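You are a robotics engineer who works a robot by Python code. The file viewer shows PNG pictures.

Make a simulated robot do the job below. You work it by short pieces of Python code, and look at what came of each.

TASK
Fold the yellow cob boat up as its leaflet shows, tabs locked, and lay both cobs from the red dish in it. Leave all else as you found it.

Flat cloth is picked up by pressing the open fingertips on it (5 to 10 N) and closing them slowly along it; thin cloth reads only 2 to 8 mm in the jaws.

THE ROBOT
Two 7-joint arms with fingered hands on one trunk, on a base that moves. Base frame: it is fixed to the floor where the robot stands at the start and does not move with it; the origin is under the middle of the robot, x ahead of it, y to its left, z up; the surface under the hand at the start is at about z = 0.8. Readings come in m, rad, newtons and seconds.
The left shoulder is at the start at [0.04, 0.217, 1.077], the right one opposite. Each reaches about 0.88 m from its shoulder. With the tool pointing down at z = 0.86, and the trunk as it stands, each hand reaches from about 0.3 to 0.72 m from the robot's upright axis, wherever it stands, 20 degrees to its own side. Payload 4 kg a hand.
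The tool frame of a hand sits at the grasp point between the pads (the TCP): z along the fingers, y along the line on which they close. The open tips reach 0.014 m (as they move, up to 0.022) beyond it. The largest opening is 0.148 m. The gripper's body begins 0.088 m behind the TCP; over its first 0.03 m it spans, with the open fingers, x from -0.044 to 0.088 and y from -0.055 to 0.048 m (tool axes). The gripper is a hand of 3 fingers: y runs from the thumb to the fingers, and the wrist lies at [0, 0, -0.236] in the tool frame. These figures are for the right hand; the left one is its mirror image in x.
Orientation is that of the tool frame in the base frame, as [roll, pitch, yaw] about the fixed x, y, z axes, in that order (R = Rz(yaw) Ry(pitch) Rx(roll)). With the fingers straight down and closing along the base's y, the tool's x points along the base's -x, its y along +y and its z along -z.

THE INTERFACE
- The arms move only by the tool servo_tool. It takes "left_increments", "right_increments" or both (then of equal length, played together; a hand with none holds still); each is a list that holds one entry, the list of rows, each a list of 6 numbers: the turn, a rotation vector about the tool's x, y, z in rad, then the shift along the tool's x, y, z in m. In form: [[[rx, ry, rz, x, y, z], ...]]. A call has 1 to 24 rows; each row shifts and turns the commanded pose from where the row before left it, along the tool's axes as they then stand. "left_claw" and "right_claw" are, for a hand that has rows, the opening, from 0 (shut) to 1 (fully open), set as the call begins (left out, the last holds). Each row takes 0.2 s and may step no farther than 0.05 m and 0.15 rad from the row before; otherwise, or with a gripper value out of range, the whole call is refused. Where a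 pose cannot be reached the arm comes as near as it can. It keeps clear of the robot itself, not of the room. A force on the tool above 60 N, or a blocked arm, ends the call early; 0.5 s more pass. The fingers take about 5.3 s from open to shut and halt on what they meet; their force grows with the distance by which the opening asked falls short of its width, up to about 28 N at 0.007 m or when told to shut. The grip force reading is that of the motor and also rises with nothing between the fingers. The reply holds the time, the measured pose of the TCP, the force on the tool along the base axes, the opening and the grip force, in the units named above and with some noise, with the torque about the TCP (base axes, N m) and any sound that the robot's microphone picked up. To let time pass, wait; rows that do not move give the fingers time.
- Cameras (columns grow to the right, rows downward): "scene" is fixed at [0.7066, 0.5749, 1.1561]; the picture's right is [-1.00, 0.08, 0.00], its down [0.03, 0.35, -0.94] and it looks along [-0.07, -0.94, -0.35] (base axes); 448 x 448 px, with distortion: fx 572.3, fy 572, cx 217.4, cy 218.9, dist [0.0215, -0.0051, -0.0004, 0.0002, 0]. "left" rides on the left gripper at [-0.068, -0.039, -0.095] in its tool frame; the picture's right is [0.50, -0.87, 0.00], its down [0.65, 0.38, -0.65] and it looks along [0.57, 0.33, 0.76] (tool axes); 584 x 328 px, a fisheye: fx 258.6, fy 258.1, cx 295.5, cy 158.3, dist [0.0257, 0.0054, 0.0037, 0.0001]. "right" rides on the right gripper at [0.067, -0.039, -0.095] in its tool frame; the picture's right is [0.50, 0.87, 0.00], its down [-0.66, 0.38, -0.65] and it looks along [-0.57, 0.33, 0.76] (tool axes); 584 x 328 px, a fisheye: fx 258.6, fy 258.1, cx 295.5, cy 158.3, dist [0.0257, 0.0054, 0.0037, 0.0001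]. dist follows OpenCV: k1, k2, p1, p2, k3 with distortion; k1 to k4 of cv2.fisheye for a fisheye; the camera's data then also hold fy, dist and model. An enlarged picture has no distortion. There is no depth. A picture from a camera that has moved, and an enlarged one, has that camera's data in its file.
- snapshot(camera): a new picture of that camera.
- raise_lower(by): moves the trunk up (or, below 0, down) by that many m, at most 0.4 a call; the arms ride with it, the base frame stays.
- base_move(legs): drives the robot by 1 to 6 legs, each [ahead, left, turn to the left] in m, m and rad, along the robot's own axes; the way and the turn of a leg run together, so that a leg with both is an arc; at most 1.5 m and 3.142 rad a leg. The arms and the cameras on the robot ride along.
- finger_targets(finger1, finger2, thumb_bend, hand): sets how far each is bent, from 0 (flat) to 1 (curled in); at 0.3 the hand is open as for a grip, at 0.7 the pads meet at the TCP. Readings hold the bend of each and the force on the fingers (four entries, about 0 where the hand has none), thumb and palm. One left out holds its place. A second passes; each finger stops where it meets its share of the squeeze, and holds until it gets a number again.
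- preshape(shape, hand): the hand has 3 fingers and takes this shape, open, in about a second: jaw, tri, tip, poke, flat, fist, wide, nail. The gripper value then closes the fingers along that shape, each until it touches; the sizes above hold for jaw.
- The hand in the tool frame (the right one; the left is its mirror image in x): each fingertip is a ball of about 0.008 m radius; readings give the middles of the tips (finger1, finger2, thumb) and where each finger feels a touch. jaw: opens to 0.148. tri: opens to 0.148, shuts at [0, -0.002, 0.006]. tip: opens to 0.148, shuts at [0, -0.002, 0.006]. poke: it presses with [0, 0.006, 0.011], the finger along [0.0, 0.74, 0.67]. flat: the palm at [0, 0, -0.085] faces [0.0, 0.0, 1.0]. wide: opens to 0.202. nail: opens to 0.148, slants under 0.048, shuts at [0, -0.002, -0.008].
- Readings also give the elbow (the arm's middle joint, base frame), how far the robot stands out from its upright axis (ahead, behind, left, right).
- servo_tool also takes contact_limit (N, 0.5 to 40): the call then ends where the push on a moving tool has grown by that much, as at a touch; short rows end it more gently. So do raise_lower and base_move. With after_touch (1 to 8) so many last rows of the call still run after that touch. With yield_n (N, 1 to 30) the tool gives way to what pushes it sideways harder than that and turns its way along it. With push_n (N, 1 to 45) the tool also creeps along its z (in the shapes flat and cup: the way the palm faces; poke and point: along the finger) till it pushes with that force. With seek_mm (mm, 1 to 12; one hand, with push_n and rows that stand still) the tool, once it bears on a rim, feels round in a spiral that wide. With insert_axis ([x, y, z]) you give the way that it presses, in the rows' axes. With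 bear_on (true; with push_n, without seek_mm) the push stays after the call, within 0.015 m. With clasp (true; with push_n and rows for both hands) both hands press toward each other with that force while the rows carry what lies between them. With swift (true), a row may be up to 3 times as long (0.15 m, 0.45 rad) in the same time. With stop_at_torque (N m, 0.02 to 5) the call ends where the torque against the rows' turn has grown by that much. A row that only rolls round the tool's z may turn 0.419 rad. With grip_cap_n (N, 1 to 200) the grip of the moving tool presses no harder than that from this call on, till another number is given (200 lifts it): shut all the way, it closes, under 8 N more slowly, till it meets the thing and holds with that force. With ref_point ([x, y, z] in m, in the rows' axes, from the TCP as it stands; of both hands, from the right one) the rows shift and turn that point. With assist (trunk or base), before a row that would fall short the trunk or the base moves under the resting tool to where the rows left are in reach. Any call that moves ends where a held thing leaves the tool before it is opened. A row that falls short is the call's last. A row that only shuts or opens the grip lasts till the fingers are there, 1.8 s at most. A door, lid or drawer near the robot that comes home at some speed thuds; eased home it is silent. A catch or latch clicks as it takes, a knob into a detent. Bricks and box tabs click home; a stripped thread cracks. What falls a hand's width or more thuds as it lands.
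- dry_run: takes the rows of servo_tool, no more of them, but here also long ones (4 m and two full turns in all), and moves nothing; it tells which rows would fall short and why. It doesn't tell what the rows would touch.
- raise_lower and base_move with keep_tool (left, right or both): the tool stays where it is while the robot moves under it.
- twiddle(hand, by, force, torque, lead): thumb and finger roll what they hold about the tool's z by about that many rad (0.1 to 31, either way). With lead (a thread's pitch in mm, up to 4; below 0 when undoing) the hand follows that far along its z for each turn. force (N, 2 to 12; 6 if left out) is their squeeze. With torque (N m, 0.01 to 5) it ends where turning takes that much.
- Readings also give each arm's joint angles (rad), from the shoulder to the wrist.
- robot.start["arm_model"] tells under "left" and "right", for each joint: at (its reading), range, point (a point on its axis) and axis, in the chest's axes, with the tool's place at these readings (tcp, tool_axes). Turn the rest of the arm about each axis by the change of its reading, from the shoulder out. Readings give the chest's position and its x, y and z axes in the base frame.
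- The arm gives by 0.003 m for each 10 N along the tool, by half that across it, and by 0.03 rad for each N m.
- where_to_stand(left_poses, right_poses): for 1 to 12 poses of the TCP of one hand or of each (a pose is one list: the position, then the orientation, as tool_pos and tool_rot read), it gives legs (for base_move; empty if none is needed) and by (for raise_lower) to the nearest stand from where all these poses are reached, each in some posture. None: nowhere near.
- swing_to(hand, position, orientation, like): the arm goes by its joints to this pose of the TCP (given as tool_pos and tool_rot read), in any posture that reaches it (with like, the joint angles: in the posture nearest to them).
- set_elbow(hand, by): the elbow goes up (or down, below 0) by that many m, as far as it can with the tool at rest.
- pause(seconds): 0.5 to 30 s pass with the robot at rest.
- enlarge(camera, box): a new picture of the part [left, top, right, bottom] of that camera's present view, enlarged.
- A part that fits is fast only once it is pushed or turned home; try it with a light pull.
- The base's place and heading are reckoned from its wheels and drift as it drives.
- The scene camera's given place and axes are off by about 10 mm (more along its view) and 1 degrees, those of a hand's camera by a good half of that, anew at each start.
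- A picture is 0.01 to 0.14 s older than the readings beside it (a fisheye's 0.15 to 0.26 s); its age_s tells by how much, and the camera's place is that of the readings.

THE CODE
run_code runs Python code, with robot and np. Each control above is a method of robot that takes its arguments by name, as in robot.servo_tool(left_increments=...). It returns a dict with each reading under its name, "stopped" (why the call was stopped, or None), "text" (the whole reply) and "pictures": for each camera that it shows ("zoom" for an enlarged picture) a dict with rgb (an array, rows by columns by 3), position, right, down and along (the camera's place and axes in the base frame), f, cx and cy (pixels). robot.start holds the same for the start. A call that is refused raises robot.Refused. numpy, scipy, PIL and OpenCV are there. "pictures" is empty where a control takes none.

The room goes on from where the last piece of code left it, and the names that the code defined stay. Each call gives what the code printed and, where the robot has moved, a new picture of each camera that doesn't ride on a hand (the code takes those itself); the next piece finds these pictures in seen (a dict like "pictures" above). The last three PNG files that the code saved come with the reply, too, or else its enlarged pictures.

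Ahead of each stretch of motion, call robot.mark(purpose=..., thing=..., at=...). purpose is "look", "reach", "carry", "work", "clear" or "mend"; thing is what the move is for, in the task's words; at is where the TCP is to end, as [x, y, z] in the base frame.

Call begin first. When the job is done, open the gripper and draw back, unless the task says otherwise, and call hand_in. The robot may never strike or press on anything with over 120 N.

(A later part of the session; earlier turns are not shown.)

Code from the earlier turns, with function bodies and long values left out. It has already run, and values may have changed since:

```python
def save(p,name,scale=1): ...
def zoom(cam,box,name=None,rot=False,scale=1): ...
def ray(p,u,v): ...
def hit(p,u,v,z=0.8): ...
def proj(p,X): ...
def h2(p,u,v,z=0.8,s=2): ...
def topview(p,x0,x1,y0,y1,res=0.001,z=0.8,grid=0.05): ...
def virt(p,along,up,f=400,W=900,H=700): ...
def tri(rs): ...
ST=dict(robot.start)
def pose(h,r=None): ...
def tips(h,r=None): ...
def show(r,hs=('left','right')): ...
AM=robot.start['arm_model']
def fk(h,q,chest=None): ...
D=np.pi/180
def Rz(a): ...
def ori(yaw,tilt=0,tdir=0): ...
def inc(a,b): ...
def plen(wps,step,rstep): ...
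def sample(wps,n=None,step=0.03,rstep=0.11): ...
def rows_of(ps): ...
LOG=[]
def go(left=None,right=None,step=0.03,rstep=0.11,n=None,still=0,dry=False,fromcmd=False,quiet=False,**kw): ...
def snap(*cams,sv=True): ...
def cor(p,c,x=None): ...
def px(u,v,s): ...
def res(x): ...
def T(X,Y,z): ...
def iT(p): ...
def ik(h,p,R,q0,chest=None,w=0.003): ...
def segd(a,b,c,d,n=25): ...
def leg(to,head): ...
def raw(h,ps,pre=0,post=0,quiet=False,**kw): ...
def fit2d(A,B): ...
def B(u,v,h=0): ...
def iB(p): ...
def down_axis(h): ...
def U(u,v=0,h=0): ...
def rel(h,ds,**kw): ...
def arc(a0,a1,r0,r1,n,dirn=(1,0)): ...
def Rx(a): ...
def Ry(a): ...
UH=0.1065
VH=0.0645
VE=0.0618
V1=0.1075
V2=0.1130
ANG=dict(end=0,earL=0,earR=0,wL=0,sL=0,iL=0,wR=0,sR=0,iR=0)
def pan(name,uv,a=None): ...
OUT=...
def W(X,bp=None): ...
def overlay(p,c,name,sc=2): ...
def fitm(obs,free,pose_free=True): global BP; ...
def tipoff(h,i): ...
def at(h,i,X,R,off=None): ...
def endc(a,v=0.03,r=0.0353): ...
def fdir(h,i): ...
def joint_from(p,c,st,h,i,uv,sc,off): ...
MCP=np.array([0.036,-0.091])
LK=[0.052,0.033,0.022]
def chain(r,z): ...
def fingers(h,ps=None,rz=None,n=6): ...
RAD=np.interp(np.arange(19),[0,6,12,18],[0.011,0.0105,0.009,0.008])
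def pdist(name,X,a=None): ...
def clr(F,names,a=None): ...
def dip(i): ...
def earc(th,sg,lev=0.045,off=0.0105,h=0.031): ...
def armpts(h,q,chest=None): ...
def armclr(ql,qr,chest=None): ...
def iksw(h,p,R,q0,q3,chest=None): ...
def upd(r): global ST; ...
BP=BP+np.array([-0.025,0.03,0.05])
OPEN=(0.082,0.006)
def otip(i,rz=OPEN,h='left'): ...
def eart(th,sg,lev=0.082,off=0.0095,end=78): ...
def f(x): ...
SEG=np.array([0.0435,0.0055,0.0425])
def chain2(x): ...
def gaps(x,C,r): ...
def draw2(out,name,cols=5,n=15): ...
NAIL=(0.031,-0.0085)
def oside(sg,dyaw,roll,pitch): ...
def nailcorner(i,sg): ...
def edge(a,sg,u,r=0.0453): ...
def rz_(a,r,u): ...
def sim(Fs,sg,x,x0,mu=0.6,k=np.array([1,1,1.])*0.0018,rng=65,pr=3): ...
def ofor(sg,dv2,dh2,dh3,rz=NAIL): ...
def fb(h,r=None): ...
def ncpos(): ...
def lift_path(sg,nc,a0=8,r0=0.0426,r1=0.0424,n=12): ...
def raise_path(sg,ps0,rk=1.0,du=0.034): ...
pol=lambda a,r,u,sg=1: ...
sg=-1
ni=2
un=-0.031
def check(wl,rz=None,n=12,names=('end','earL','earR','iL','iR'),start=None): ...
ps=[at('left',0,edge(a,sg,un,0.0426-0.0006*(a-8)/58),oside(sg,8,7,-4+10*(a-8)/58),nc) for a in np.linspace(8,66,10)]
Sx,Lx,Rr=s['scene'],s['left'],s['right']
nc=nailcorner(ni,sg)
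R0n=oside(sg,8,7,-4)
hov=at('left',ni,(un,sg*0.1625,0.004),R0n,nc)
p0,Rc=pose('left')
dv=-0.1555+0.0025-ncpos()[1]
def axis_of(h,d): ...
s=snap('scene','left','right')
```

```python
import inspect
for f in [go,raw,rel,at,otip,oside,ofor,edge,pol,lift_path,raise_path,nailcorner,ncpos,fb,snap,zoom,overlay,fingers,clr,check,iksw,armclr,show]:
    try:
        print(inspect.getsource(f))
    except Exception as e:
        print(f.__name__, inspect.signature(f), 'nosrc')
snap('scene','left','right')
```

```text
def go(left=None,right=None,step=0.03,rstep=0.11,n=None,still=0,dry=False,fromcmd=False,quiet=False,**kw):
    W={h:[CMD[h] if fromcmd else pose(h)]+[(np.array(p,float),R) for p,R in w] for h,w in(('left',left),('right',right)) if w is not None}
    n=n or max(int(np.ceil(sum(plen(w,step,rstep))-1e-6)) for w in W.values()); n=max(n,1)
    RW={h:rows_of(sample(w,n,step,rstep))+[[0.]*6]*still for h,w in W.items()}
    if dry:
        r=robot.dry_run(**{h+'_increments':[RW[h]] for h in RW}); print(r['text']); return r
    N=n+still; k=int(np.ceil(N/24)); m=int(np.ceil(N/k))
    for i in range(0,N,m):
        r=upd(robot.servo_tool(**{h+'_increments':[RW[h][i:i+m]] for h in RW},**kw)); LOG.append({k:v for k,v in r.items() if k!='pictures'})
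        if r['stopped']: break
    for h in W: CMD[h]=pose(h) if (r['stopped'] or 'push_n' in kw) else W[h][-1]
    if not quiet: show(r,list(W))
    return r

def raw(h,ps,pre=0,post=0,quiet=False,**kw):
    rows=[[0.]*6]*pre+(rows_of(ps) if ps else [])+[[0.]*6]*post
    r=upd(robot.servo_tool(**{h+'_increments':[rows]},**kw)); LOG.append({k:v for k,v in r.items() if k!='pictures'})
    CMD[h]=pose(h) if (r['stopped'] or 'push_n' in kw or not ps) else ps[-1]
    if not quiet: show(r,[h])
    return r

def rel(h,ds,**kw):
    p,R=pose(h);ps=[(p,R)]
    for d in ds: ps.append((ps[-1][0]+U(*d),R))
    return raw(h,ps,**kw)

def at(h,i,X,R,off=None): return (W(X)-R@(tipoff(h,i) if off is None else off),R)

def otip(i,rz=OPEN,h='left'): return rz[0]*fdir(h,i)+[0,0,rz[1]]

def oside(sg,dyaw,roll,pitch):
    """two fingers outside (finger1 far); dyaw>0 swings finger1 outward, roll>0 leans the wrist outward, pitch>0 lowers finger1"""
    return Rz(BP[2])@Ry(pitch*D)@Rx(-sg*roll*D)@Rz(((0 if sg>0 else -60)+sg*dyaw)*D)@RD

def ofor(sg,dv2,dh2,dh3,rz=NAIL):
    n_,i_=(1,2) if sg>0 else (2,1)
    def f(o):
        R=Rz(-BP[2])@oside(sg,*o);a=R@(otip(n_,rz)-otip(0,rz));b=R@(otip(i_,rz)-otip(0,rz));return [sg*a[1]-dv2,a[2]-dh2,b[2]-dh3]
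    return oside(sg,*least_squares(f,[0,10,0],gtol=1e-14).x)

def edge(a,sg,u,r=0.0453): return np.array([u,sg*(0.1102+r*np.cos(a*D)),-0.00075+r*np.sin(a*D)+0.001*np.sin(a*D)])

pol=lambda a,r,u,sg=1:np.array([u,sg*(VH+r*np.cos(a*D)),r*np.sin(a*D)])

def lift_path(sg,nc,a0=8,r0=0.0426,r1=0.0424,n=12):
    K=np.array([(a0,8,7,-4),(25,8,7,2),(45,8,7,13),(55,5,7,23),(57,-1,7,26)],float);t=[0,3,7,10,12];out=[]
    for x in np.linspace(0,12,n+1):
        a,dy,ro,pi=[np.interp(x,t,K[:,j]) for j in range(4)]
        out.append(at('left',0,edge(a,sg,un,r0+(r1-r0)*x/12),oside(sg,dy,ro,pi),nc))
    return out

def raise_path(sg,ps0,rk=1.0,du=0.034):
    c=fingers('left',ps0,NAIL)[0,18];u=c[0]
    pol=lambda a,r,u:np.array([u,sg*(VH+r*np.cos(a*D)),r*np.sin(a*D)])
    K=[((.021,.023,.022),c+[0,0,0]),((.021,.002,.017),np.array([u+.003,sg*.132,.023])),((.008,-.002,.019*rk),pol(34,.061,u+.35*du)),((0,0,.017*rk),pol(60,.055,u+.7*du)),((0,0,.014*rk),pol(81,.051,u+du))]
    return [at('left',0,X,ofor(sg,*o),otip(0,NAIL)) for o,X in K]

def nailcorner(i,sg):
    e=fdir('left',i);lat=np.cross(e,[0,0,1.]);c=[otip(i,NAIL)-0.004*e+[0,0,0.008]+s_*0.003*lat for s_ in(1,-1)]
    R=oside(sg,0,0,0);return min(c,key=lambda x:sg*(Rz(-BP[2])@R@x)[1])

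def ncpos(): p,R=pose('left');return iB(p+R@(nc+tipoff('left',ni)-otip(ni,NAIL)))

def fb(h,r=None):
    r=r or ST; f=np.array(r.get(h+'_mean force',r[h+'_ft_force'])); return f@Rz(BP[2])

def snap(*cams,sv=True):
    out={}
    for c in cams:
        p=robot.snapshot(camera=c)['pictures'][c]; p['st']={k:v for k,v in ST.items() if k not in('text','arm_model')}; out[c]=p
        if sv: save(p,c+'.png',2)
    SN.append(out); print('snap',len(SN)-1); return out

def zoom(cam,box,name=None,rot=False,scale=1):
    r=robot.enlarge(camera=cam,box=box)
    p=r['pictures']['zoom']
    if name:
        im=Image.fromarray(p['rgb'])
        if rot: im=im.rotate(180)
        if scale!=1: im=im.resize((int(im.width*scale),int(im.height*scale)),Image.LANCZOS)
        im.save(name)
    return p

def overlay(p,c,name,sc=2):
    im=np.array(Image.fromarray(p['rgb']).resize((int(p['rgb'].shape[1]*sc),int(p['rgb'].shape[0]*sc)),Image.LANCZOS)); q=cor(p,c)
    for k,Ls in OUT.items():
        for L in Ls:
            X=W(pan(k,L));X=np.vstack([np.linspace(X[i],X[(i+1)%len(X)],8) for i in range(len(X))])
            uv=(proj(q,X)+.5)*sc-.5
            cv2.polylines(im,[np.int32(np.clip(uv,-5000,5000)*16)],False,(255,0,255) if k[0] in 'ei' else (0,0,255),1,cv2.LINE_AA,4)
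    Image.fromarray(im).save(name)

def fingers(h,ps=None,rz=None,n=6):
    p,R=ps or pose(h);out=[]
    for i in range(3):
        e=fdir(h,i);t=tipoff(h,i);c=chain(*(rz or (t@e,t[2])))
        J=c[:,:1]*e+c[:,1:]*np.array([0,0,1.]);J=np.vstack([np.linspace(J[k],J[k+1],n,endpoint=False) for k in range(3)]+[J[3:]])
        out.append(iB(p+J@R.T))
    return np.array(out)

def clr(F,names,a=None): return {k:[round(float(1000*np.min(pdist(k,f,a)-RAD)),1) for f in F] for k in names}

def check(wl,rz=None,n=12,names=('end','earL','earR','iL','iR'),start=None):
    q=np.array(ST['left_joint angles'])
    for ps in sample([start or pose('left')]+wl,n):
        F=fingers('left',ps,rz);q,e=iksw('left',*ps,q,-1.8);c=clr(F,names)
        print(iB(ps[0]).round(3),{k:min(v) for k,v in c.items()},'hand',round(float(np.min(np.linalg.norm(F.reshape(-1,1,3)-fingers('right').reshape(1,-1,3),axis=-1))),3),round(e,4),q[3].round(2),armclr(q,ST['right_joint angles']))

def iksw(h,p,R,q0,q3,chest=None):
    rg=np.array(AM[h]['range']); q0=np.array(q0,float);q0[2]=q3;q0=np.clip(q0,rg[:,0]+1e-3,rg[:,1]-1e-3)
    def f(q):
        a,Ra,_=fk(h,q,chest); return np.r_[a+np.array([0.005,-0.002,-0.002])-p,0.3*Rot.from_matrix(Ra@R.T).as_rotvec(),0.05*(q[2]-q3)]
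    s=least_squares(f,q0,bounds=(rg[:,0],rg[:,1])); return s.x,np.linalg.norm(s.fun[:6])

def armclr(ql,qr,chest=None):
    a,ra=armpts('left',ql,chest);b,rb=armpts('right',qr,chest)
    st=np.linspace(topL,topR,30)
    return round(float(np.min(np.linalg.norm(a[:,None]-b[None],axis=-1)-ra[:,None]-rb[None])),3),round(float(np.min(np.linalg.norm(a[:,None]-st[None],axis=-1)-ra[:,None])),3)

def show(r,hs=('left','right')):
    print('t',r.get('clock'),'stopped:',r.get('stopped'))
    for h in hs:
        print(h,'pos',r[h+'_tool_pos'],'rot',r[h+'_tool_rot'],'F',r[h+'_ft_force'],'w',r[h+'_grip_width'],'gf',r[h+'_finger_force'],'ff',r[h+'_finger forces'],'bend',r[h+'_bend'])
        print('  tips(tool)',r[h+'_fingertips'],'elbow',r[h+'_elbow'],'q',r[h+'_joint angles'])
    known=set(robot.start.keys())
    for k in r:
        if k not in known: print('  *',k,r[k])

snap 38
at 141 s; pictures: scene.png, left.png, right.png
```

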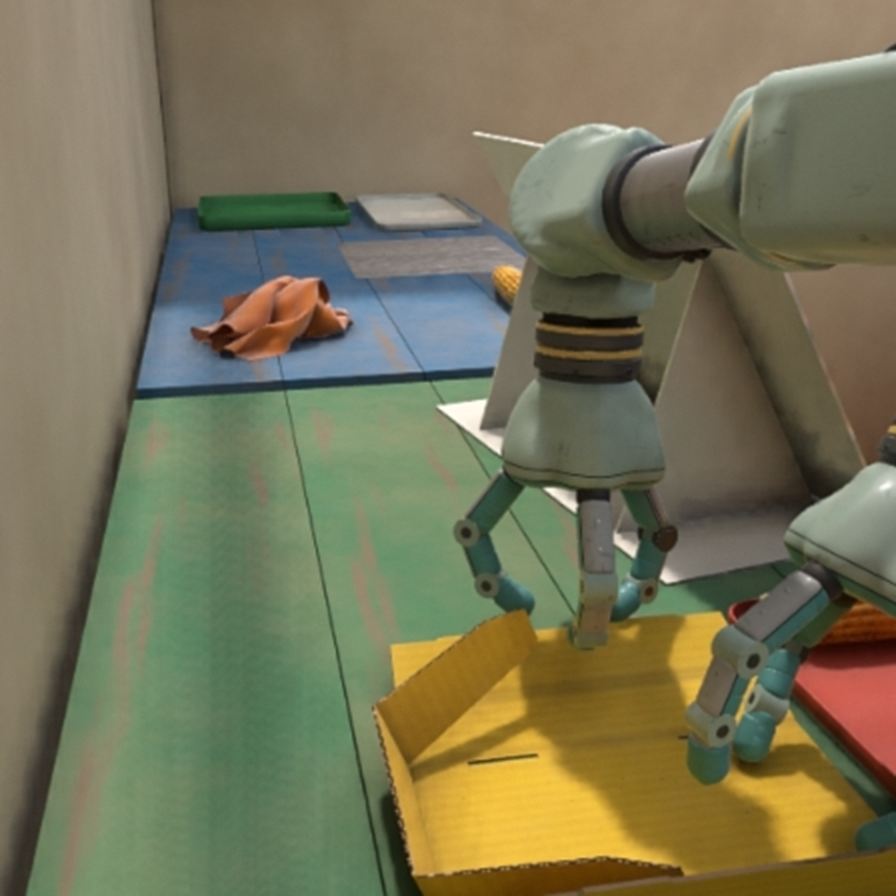

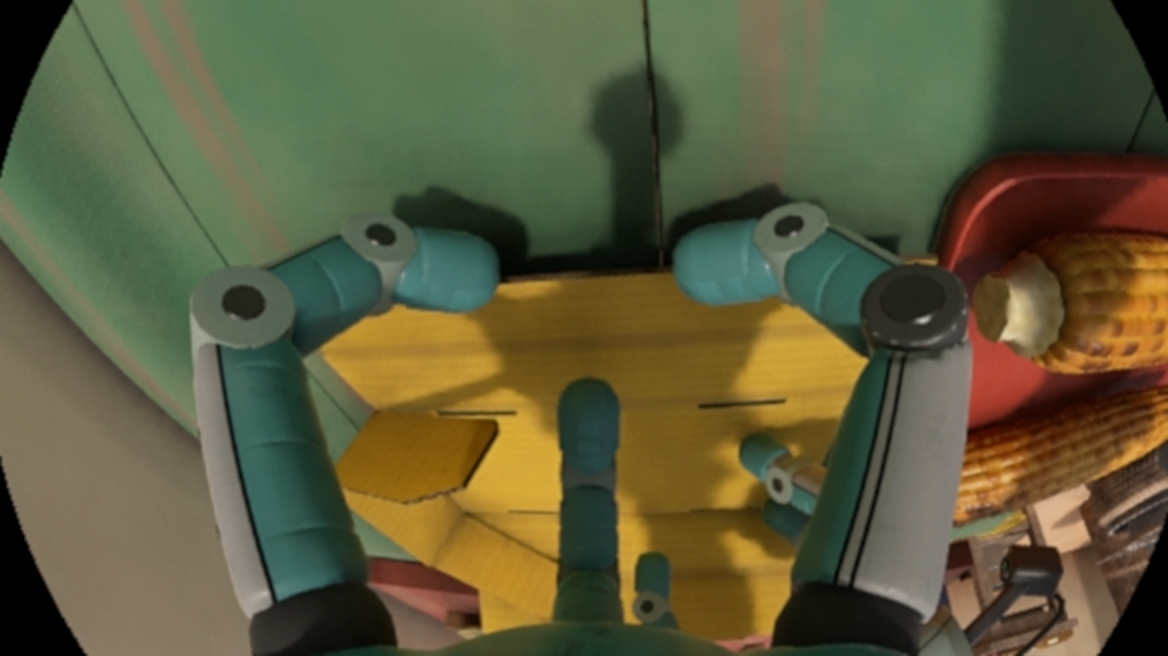

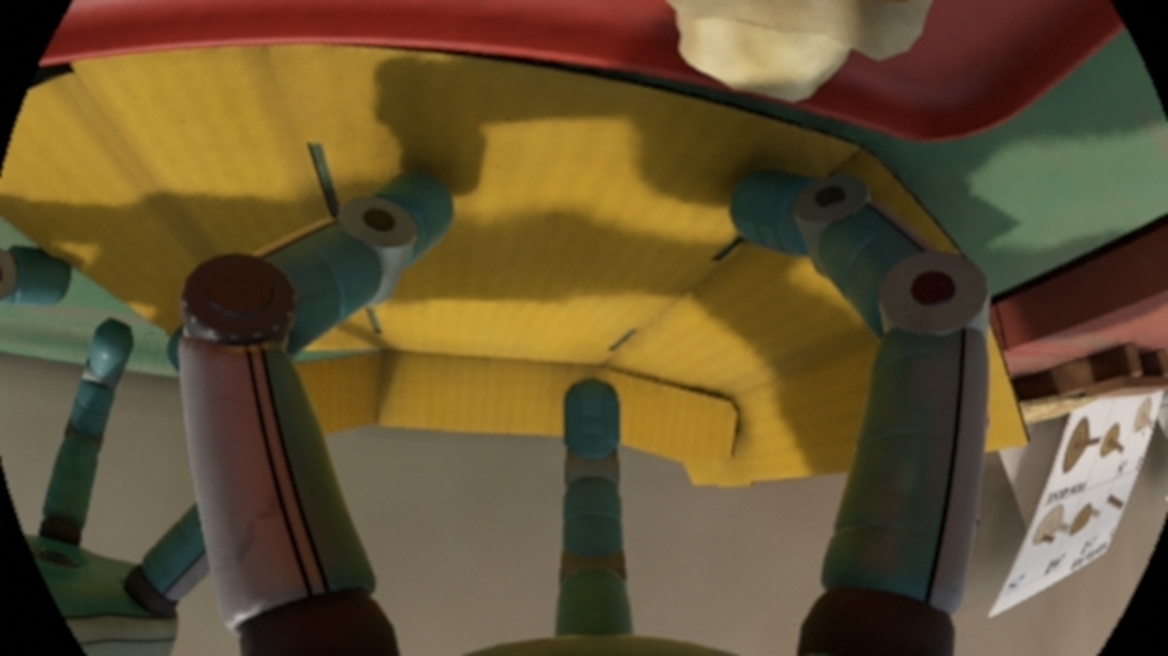

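```python
print(ANG,RAD,OPEN,NAIL,VH,BP)
for L in LOG[-10:]:
    print(L.get('clock'),L['stopped'],iB(np.array(L['left_tool_pos'])).round(4),fb('left',L).round(1),fb('right',L).round(1),L['left_finger forces'])
print(ST['text'] if 'text' in ST else '')
```

```text
{'end': 68.52486071698075, 'earL': 68.14061665829615, 'earR': 63.2774938062886, 'wL': 42.25991243967885, 'sL': 13, 'iL': 14, 'wR': 0, 'sR': -0.3969307358980941, 'iR': 2} [0.011  0.0109 0.0108 0.0107 0.0107 0.0106 0.0105 0.0103 0.01   0.0097
 0.0095 0.0092 0.009  0.0088 0.0087 0.0085 0.0083 0.0082 0.008 ] (0.082, 0.006) (0.031, -0.0085) 0.0645 [0.5725 0.1416 0.1056]
119.4 None [0.0203 0.0559 0.0464] [-3.1  2.1  3. ] [ 1.3 -1.9 14.8] [0.2, 12.4, 0.0, 0.0, 0.0, 0.0]
121.9 None [0.0473 0.1095 0.1075] [-0.5 -1.1 -0.6] [ 1.5  0.6 14.8] [0.1, 0.1, 0.0, 0.0, 0.0, 0.0]
126.7 None [-0.0052 -0.1641  0.0059] [ 0.3  0.2 -0.4] [-1.  -0.3 14.4] [0.0, 0.1, 0.0, 0.1, 0.0, 0.0]
129.8 None [-0.0042 -0.1544  0.0018] [ 0.2 -4.9  2.7] [-1.2  0.1 14.9] [0.1, 0.0, 0.0, 0.0, 7.1, 0.0]
131.8 None [-0.0033 -0.1516  0.0085] [ 1.2 -5.8 -0.3] [-0.4  0.5 15.4] [0.0, 0.0, 0.0, 0.0, 5.5, 0.1]
134.2 None [-0.004  -0.1245  0.0383] [-0.2  0.  -0.8] [-0.9  2.6 15.2] [0.1, 0.1, 0.1, 0.0, 0.1, 0.0]
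135.7 None [-0.0033 -0.1526  0.0037] [ 0.7 -0.4 -0.2] [ 0.3  1.4 14.3] [0.1, 0.0, 0.1, 0.1, 0.0, 0.0]
136.5 None [-0.0038 -0.1528  0.0042] [ 0.1 -0.3  0.2] [ 0.3  1.6 19.4] [0.0, 0.0, 0.0, 0.0, 0.0, 0.0]
139.1 None [-0.0042 -0.1499  0.0022] [ 1.  -4.4  3.7] [-1.   2.3 22.7] [0.0, 0.1, 0.1, 0.0, 6.7, 0.0]
141.3 None [-0.0052 -0.1468  0.0253] [ 0.5 -5.4  0.6] [-0.6  2.7 22.1] [0.0, 0.0, 0.1, 0.1, 5.5, 0.1]
clock: 141.3
left_tool_pos: [0.5828, -0.0049, 0.8265]
left_tool_rot: [3.035, -0.084, 2.073]
left_ft_force: [1.1, -5.3, 0.6]
left_still pressing with: 5
left_wrist_torque: [-0.06, 0.03, 0.19]
left_grip_width: 0.0485
left_finger_force: 0.0
left_shape: nail
left_bend: [0.61, 0.61, 0.44]
left_finger forces: [0.0, 0.0, 0.1, 0.1, 5.5, 0.1]
left_fingertips: [[-0.0281, 0.0154, -0.007], [0.0266, 0.0145, -0.0077], [0.0007, -0.0318, -0.0047]]
left_touch: [-, -, [0.0046, -0.0282, 0.004]]
left_joint angles: [1.723, 0.464, -1.902, 1.353, -2.002, 1.749, -1.855]
left_elbow: [0.4716, 0.2226, 1.1179]
right_tool_pos: [0.5157, 0.1462, 0.8285]
right_tool_rot: [2.854, 0.45, 2.923]
right_ft_force: [-0.9, 2.6, 22.1]
right_still pressing with: 23
right_wrist_torque: [-0.12, 0.41, 0.09]
right_grip_width: 0.0768
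right_finger_force: 0.1
right_shape: jaw
right_bend: [0.49, 0.49, 0.49]
right_finger forces: [11.1, 0.0, 0.1, 0.0, 11.2, 0.0]
right_fingertips: [[0.0392, 0.0234, 0.0059], [-0.041, 0.0226, 0.0058], [-0.0001, -0.0469, 0.0047]]
right_touch: [[0.0432, 0.0192, 0.0155], -, [0.0051, -0.0498, 0.014]]
right_joint angles: [1.419, -0.354, -1.545, 1.33, -2.569, 1.501, 2.548]
right_elbow: [0.2738, -0.1428, 1.0278]
left joints allow a turn about the tool's z of: [1.047, -5.236]
trunk travel left (down, up): [-0.246, 0.26]
robot x, y, heading: [-0.0281, 0.0712, -0.472]
stands out: [0.662, 0.276, 0.433, 0.287]
chest position: [-0.0235, 0.0755, 1.0765]
chest axes: [[0.8918, -0.4525, -0.0031], [0.4525, 0.8918, -0.0001], [0.0028, -0.0014, 1.0]]
at 141 s; pictures: none, as the robot has not moved
```

```python
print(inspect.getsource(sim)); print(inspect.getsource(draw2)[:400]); print(OUT, V1,V2,VE,UH,LK,MCP)
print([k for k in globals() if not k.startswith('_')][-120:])
zoom('left',[290,80,470,190],'z1.png'); zoom('scene',[200,240,380,380],'z2.png'); zoom('right',[0,0,140,200],'z3.png')
```

```text
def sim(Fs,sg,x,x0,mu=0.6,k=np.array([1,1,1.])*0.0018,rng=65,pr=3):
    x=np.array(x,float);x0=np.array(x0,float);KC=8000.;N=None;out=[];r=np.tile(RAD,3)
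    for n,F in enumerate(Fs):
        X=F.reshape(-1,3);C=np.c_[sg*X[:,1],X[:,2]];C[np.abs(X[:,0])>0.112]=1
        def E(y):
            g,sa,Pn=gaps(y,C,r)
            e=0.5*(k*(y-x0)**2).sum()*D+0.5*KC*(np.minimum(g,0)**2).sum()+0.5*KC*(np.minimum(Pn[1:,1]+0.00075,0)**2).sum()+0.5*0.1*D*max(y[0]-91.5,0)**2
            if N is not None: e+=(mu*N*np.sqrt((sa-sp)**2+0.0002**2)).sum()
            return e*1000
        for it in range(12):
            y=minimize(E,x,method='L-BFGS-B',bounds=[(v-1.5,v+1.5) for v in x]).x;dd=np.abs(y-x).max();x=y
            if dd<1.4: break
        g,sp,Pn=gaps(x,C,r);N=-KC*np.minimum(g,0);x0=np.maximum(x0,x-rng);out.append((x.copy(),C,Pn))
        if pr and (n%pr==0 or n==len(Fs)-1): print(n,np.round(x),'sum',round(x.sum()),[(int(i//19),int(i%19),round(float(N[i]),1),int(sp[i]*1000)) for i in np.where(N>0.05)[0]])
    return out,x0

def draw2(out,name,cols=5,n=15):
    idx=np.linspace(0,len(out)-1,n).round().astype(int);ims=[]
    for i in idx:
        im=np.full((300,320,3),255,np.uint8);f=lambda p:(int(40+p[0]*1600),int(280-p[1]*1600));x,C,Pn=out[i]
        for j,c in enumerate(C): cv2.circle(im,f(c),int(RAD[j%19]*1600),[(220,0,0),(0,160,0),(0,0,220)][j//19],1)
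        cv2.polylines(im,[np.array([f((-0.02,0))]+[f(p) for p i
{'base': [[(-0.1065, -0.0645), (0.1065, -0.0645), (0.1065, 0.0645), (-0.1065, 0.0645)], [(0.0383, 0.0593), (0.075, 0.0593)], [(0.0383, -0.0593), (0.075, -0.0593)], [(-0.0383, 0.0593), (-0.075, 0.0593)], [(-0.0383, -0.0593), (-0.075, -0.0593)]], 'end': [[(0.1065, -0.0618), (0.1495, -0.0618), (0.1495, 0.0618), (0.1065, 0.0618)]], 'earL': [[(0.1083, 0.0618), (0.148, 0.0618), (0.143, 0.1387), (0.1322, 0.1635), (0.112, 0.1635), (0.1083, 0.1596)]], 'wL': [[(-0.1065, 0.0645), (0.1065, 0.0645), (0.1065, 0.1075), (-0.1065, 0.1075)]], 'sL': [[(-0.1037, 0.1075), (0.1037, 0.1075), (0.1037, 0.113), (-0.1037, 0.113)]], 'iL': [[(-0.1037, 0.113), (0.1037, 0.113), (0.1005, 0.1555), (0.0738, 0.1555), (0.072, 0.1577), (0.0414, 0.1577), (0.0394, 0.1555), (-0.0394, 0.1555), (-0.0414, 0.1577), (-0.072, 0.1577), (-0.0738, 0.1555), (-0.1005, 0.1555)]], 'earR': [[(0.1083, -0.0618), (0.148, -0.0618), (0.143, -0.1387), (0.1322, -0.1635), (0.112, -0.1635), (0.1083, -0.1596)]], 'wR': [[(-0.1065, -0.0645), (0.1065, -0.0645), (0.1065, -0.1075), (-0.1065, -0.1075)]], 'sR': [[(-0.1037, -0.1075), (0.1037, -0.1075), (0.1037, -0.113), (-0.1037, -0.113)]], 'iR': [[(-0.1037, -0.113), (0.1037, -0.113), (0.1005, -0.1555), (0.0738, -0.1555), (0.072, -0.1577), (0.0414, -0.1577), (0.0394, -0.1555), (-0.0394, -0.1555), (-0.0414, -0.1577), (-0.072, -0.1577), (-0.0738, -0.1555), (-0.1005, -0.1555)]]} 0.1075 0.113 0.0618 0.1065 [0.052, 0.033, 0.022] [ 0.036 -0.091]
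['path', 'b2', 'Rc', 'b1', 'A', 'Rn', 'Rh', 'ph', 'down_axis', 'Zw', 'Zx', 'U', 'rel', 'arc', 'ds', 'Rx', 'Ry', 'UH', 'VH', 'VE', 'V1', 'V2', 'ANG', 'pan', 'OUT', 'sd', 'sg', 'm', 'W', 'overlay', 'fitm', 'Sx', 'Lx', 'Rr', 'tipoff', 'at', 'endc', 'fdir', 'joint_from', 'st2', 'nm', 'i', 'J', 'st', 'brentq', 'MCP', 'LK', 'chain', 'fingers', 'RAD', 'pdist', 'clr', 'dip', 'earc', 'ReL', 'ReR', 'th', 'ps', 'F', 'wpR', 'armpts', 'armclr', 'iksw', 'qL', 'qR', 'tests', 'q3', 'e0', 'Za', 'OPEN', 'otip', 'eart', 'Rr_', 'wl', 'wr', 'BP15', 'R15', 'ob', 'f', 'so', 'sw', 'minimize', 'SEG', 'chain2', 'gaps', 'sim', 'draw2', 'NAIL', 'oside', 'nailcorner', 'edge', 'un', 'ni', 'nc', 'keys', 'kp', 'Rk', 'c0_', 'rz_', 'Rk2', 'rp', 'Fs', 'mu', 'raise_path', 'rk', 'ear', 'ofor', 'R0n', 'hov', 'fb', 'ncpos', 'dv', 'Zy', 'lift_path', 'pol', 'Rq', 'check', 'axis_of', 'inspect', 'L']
at 141 s; pictures: z1.png, z2.png, z3.png
```

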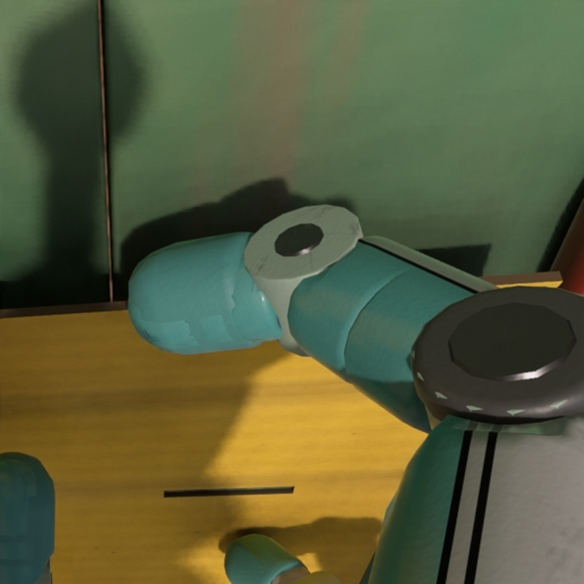

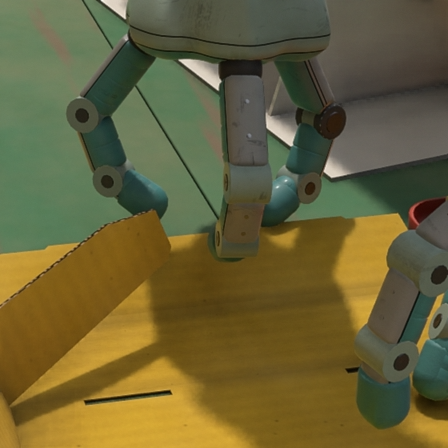

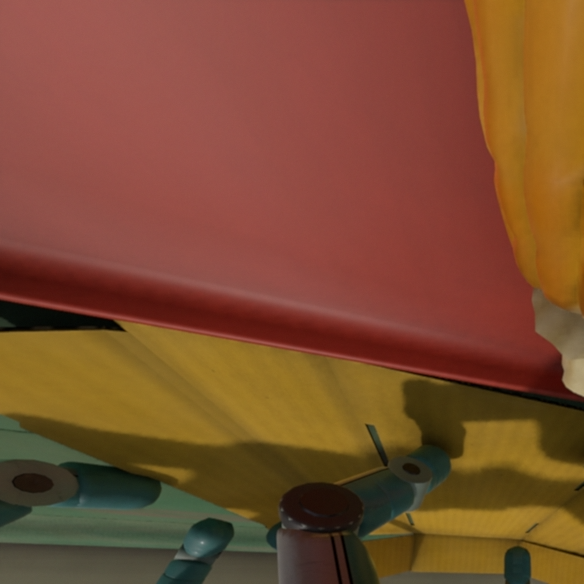

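```python
sg=-1
ncc=nc+tipoff('left',2)-otip(2,NAIL); print(nc,ncc,ncpos())
X0=ncpos()
def gp(X,dy,ro,pi): return at('left',0,X,oside(-1,dy,ro,pi),ncc)
q=np.array(ST['left_joint angles'])
print('now',armclr(q,ST['right_joint angles']))
for o in [(8,7,-4),(8,7,10),(8,7,16),(2,7,16),(-2,7,16),(0,4,16),(0,0,18),(0,7,20)]:
    ps=gp(X0,*o);F=fingers('left',ps)
    res=[]
    for q3 in(-1.9,-1.7,-2.1):
        qq,e=iksw('left',*ps,q,q3);res.append((round(e,4),qq[3].round(2),qq[5].round(2),armclr(qq,ST['right_joint angles'])))
    print(o,F[:,18].round(4).tolist(),res)
print(AM['left']['range'])
go(left=[gp(X0,8,7,16),gp(X0,0,7,17)],dry=True)
```

```text
[ 0.003  -0.027  -0.0005] [ 0.0037 -0.0278  0.0033] [-0.032  -0.1534  0.0194]
now (0.039, 0.076)
(8, 7, -4) [[0.0197, -0.1673, 0.0317], [-0.0018, -0.1181, 0.037], [-0.0348, -0.1593, 0.0266]] [(np.float64(0.0), np.float64(1.36), np.float64(1.76), (0.038, 0.073)), (np.float64(0.0), np.float64(1.36), np.float64(1.93), (0.031, 0.073)), (np.float64(0.0), np.float64(1.36), np.float64(1.59), (0.045, 0.073))]
(8, 7, 10) [[0.0211, -0.1673, 0.0188], [0.0016, -0.1181, 0.0291], [-0.033, -0.1593, 0.027]] [(np.float64(0.0), np.float64(1.05), np.float64(1.88), (0.016, 0.126)), (np.float64(0.0), np.float64(1.05), np.float64(2.02), (0.01, 0.126)), (np.float64(0.0), np.float64(1.05), np.float64(1.74), (0.021, 0.126))]
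(8, 7, 16) [[0.0207, -0.1673, 0.0133], [0.0024, -0.1181, 0.0256], [-0.0322, -0.1593, 0.0271]] [(np.float64(0.0), np.float64(0.89), np.float64(1.98), (-0.002, 0.145)), (np.float64(0.0), np.float64(0.89), np.float64(2.11), (-0.006, 0.146)), (np.float64(0.0), np.float64(0.89), np.float64(1.87), (0.002, 0.144))]
(2, 7, 16) [[0.0219, -0.1618, 0.0136], [-0.0014, -0.115, 0.027], [-0.0317, -0.1595, 0.0269]] [(np.float64(0.0), np.float64(0.91), np.float64(1.98), (0.002, 0.146)), (np.float64(0.0), np.float64(0.91), np.float64(2.1), (-0.002, 0.147)), (np.float64(0.0), np.float64(0.91), np.float64(1.86), (0.006, 0.145))]
(-2, 7, 16) [[0.0224, -0.1581, 0.014], [-0.0041, -0.1132, 0.028], [-0.0314, -0.1596, 0.0268]] [(np.float64(0.0), np.float64(0.92), np.float64(1.97), (0.004, 0.146)), (np.float64(0.0), np.float64(0.92), np.float64(2.1), (-0.0, 0.147)), (np.float64(0.0), np.float64(0.92), np.float64(1.86), (0.008, 0.145))]
(0, 4, 16) [[0.0223, -0.1595, 0.0141], [-0.0033, -0.1133, 0.0255], [-0.0315, -0.1592, 0.0272]] [(np.float64(0.0), np.float64(0.97), np.float64(1.9), (0.015, 0.153)), (np.float64(0.0), np.float64(0.97), np.float64(2.03), (0.012, 0.153)), (np.float64(0.0), np.float64(0.97), np.float64(1.78), (0.019, 0.152))]
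(0, 0, 18) [[0.0222, -0.1588, 0.0126], [-0.004, -0.1125, 0.0218], [-0.0311, -0.1586, 0.0275]] [(np.float64(0.0), np.float64(0.99), np.float64(1.84), (0.025, 0.168)), (np.float64(0.0), np.float64(0.99), np.float64(1.96), (0.023, 0.168)), (np.float64(0.0), np.float64(0.99), np.float64(1.72), (0.027, 0.167))]
(0, 7, 20) [[0.0217, -0.16, 0.01], [-0.0022, -0.1141, 0.0255], [-0.031, -0.1596, 0.0268]] [(np.float64(0.0), np.float64(0.79), np.float64(2.06), (-0.012, 0.158)), (np.float64(0.0), np.float64(0.79), np.float64(2.18), (-0.015, 0.159)), (np.float64(0.0), np.float64(0.79), np.float64(1.96), (-0.009, 0.157))]
[[-1.15192, 2.96706], [-0.40143, 2.56563], [-2.56563, 2.56563], [0.03491, 2.51327], [-2.86234, 2.86234], [-2.86234, 2.86234], [-3.00197, 3.00197]]
every row is in reach
left fingertips at the last pose, as now bent (base frame): [[0.613, -0.013, 0.814], [0.583, 0.031, 0.828], [0.559, -0.018, 0.827]]
at 141 s; pictures: scene
```

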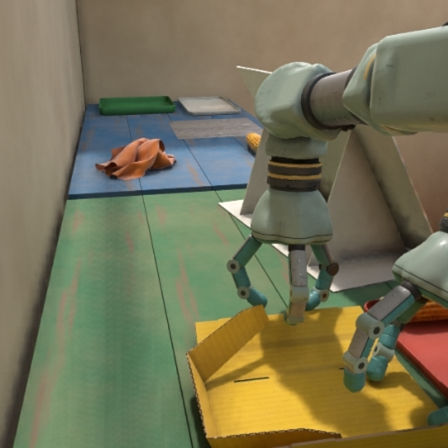

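```python
wl=[gp(X0+[0,0.0004,0.002],8,5,12),gp(X0+[0,0.001,0.004],3,3.5,19)]
check(wl,n=4)
robot.mark(purpose='work',thing='right side wall of the yellow cob boat',at=[float(x) for x in wl[-1][0]])
r=raw('left',sample([pose('left')]+wl,8),push_n=5,insert_axis=axis_of('left',U(0,1,0)),bear_on=True)
print(ncpos(),iB(tips('left')).round(4),fb('left'),fb('right'),ST['left_touch'])
snap('scene','left');zoom('scene',[200,240,380,380],'z2.png')
```

```text
[-0.005 -0.147  0.025] {'end': 113.6, 'earL': 177.9, 'earR': 16.3, 'iL': 184.2, 'iR': 17.7} hand 0.094 0.0 1.36 (0.035, 0.075)
[-0.005 -0.147  0.023] {'end': 110.0, 'earL': 174.6, 'earR': 13.6, 'iL': 182.5, 'iR': 18.7} hand 0.095 0.0 1.25 (0.031, 0.098)
[-0.005 -0.146  0.021] {'end': 106.4, 'earL': 171.3, 'earR': 11.4, 'iL': 180.9, 'iR': 15.9} hand 0.096 0.0 1.13 (0.024, 0.122)
[-0.005 -0.146  0.019] {'end': 102.4, 'earL': 167.9, 'earR': 11.4, 'iL': 178.3, 'iR': 11.6} hand 0.096 0.0 1.0 (0.014, 0.144)
[-0.006 -0.143  0.018] {'end': 101.5, 'earL': 164.5, 'earR': 14.8, 'iL': 174.4, 'iR': 7.2} hand 0.092 0.0 0.89 (0.006, 0.163)
t 143.6 stopped: None
left pos [0.5828, -0.0008, 0.8185] rot [-2.872, -0.203, 2.104] F [0.4, -0.3, -0.8] w 0.0484 gf 0.0 ff [1.0, 0.1, 0.1, 0.0, 0.0, 0.1] bend [0.6, 0.61, 0.5]
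  tips(tool) [[-0.0275, 0.0139, -0.0077], [0.0266, 0.0145, -0.0077], [0.0005, -0.0316, -0.0071]] elbow [0.4679, 0.1942, 1.0886] q [1.635, 0.387, -1.897, 0.873, -1.73, 1.967, -2.32]
  * left_still pressing with 5
  * left_touch [[-0.0229, 0.0167, 0.0013], None, None]
  * right_still pressing with 23
  * right_touch [[0.0429, 0.0188, 0.0142], None, [0.0041, -0.0495, 0.0137]]
  * left joints allow a turn about the tool's z of [0.524, -5.411]
[-0.0301 -0.1519  0.0244] [[ 0.0208 -0.1615  0.0154]
 [-0.0007 -0.113   0.0261]
 [-0.0297 -0.1569  0.0323]] [ 0.3662 -0.3405 -0.8   ] [-1.6741  1.2836 23.3   ] [[-0.0229, 0.0167, 0.0013], None, None]
snap 39
at 144 s; pictures: scene, scene.png, left.png, z2.png
```

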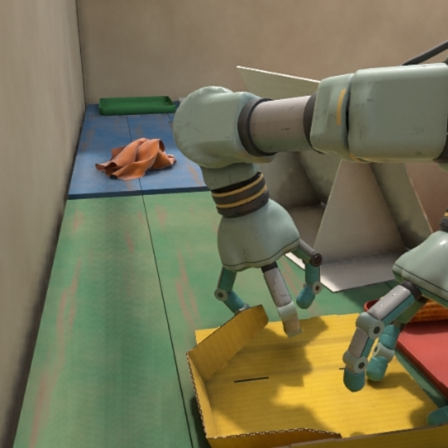

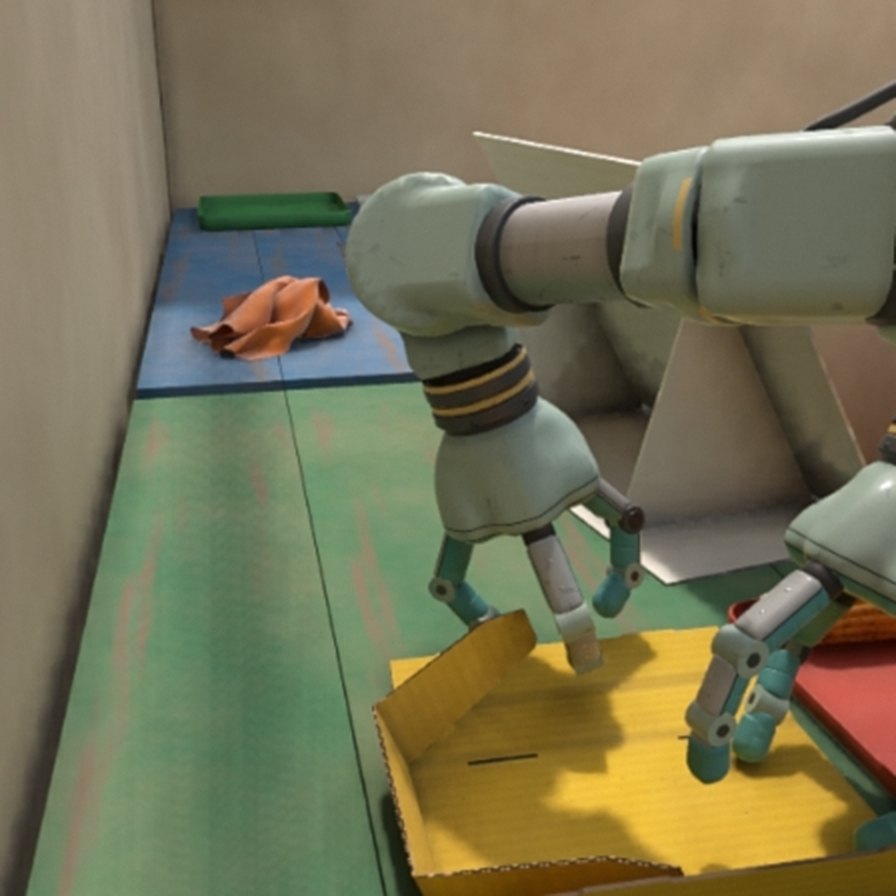

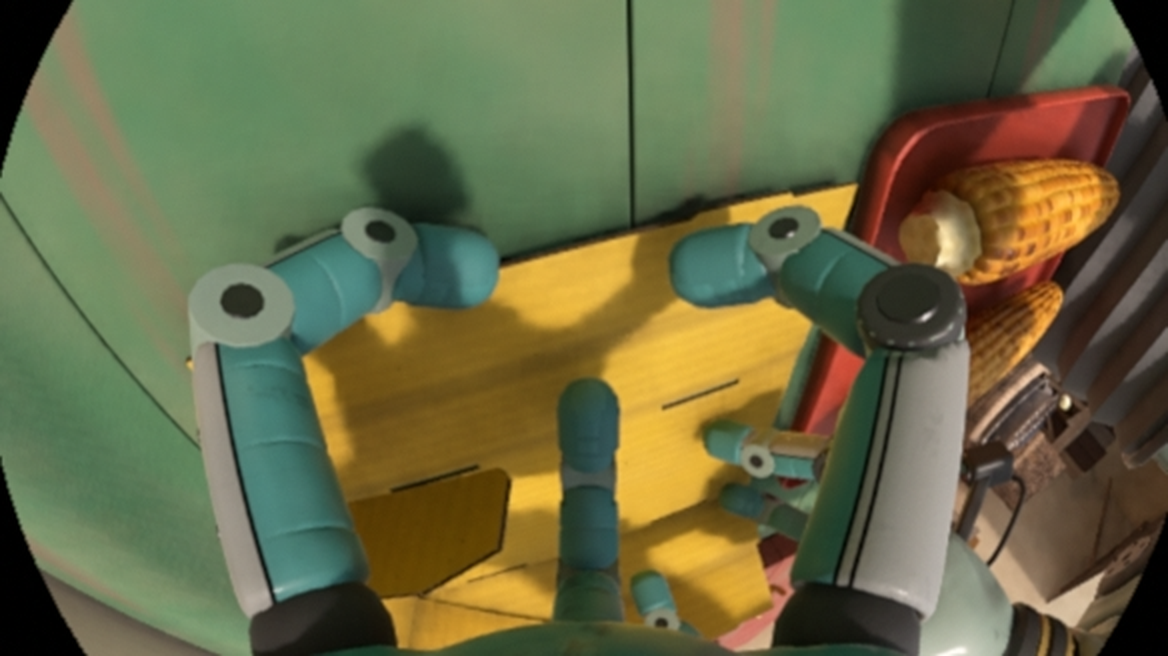

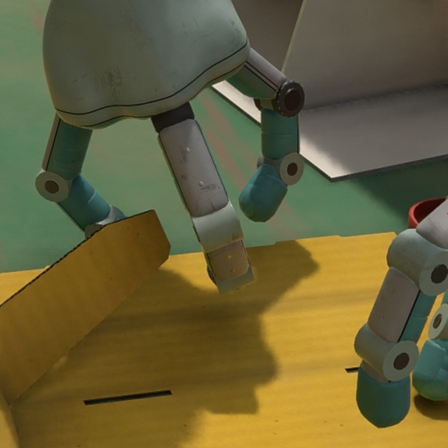

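```python
def touch(h):
    p,R=pose(h);return [None if t is None else iB(p+R@np.array(t)).round(4) for t in ST[h+'_touch']]
print(touch('left'),touch('right'))
S=snap('scene','left','right',sv=False)
Z1=zoom('left',[150,70,330,190],'z1.png'); Z3=zoom('right',[0,0,110,200],'z3.png')
overlay(S['scene'],'scene','o.png')
```

```text
[array([ 0.0184, -0.1555,  0.0071]), None, None] [array([-0.0821,  0.0425,  0.0014]), None, array([-0.0623, -0.0336,  0.0017])]
snap 40
at 144 s; pictures: z1.png, z3.png, o.png
```

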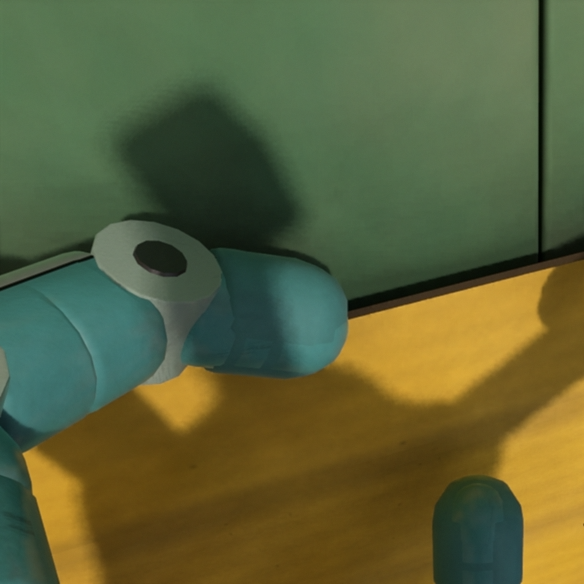

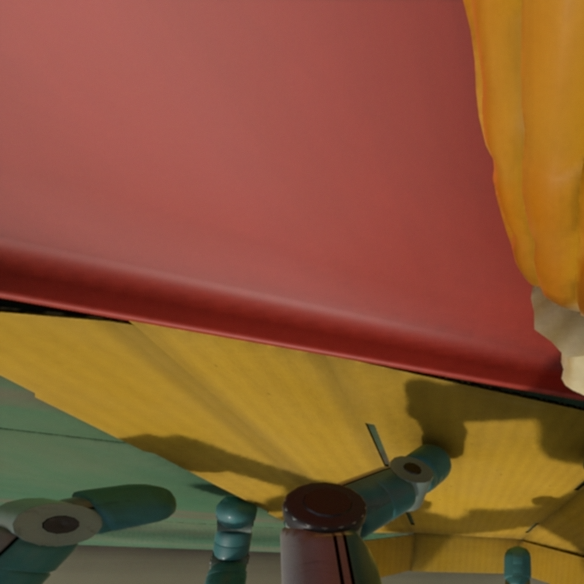

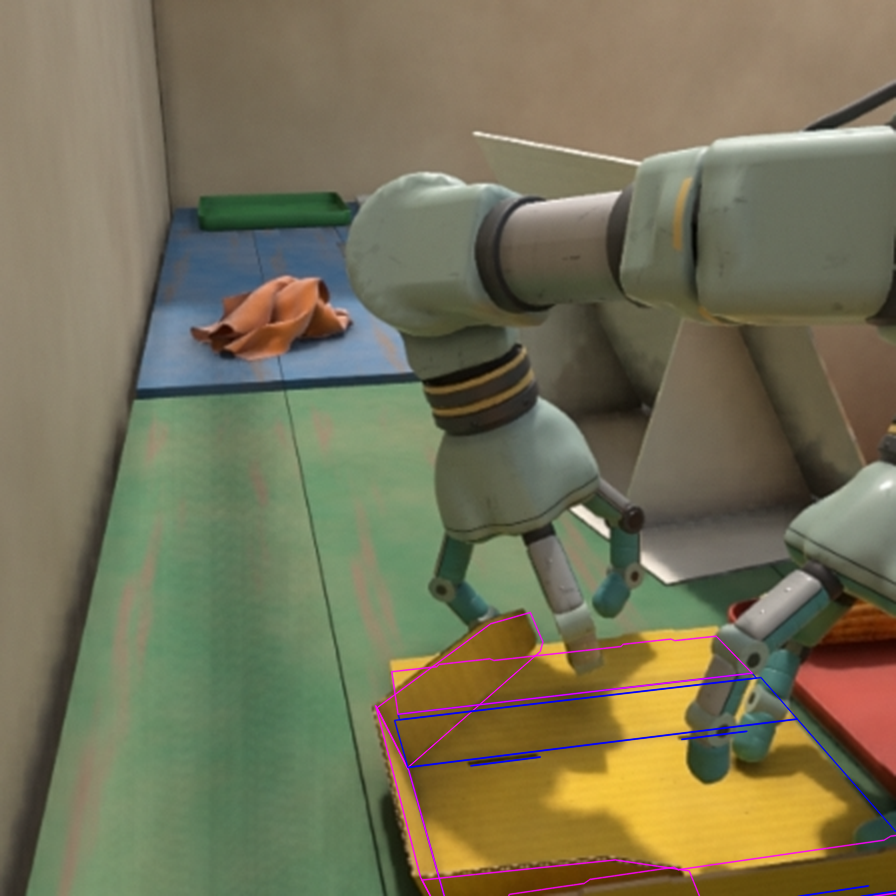

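```python
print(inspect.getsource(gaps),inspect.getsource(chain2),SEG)
def f1(v,h,o,u=0.0208): return at('left',0,(u,-v,h),oside(-1,*o),np.array([-0.0281,0.0154,-0.007]))
o0=(3,3.5,19)
ANG.update(wR=3,sR=2,iR=2)
pre=[f1(.165,.013,o0),f1(.165,.0092,o0),f1(.1612,.0092,o0)]
def arcp(a,r=0.0438): return 0.110+r*np.cos(a*D)+.0078,-.0007+r*np.sin(a*D)+.002
lift=[f1(*arcp(a),(np.interp(a,[10,45,80],[3,-6,-7]),np.interp(a,[10,80],[3.5,9]),np.interp(a,[10,30,80],[19,16,-3]))) for a in range(20,81,10)]
rais=[f1(.122,.038,(-3,10,-3)),f1(.108,.044,(-1,11,-2)),f1(.090,.058,(-1,12,0)),f1(.072,.066,(-1,14,0)),f1(.056,.066,(-1,15,0))]
print(iB(pose('left')[0]+pose('left')[1]@np.array([-0.0281,0.0154,-0.007])))
PS=sample([pose('left')]+pre+lift+rais,110,step=0.01,rstep=1)
Fs=[fingers('left',p,NAIL) for p in PS]
for mu in(0.6,1.3):
    out,x0=sim(Fs,-1,[3,2,2],[3,2,2],mu=mu,pr=6);print()
draw2(out,'d.png')
check(pre+lift+rais,n=12)
```

```text
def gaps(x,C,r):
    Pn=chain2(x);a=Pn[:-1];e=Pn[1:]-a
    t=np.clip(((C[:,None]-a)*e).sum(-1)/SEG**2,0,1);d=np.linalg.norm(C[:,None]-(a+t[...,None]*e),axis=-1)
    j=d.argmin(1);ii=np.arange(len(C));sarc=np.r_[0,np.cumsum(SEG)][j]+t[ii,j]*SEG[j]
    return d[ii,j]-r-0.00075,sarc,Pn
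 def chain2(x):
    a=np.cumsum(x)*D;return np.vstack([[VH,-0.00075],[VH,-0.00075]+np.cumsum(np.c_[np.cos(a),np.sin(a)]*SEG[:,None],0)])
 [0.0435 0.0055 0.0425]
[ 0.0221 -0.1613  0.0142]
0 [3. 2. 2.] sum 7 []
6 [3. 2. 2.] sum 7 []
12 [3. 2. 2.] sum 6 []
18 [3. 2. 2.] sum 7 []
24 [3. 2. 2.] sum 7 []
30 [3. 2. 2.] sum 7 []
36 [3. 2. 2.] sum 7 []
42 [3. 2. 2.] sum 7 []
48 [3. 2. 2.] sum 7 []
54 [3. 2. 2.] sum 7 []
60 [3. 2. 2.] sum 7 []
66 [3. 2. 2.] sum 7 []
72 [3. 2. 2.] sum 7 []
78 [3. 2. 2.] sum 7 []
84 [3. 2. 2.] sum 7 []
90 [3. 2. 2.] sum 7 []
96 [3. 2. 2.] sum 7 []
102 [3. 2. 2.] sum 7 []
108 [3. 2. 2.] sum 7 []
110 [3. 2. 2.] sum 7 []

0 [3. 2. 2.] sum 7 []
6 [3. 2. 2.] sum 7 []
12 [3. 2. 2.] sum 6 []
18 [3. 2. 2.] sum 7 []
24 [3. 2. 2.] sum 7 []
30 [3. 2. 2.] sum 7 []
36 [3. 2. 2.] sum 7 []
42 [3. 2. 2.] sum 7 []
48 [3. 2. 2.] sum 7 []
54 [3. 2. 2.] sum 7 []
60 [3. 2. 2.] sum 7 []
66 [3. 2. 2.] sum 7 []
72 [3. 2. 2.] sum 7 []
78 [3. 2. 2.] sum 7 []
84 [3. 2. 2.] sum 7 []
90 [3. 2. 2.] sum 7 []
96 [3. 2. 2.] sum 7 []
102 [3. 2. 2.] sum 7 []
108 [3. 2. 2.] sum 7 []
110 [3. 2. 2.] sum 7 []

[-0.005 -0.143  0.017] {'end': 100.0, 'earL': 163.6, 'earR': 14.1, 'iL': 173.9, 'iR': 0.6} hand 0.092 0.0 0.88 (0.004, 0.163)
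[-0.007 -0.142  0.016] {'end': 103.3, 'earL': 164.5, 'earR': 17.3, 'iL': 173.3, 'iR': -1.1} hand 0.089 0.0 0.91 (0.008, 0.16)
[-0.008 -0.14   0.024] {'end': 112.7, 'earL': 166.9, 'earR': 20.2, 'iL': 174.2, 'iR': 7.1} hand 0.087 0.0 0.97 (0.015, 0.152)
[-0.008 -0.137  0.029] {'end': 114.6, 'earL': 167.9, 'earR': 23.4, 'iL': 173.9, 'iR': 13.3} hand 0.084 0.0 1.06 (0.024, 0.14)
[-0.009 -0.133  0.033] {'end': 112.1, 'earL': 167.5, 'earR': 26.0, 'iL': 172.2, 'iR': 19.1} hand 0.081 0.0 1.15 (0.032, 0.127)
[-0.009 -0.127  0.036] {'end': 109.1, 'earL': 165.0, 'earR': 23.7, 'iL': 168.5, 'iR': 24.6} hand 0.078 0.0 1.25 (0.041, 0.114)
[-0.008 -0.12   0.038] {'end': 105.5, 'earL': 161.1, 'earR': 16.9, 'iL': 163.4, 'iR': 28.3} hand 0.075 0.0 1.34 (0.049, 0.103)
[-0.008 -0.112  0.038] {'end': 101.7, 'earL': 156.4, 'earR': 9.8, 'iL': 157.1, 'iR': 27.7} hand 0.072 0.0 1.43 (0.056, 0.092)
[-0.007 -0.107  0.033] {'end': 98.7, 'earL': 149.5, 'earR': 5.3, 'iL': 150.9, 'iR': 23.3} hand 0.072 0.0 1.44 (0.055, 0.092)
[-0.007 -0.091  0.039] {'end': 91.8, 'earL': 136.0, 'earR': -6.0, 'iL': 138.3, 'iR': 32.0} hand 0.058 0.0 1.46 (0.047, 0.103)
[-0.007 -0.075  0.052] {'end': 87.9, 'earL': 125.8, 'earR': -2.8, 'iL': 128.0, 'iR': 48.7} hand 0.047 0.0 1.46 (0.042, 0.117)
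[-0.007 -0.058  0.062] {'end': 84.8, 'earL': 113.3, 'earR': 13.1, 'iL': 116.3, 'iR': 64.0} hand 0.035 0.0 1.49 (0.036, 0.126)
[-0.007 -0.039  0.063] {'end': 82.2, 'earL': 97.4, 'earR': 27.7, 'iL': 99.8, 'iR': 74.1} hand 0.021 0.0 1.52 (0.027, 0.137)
at 144 s; pictures: d.png
```

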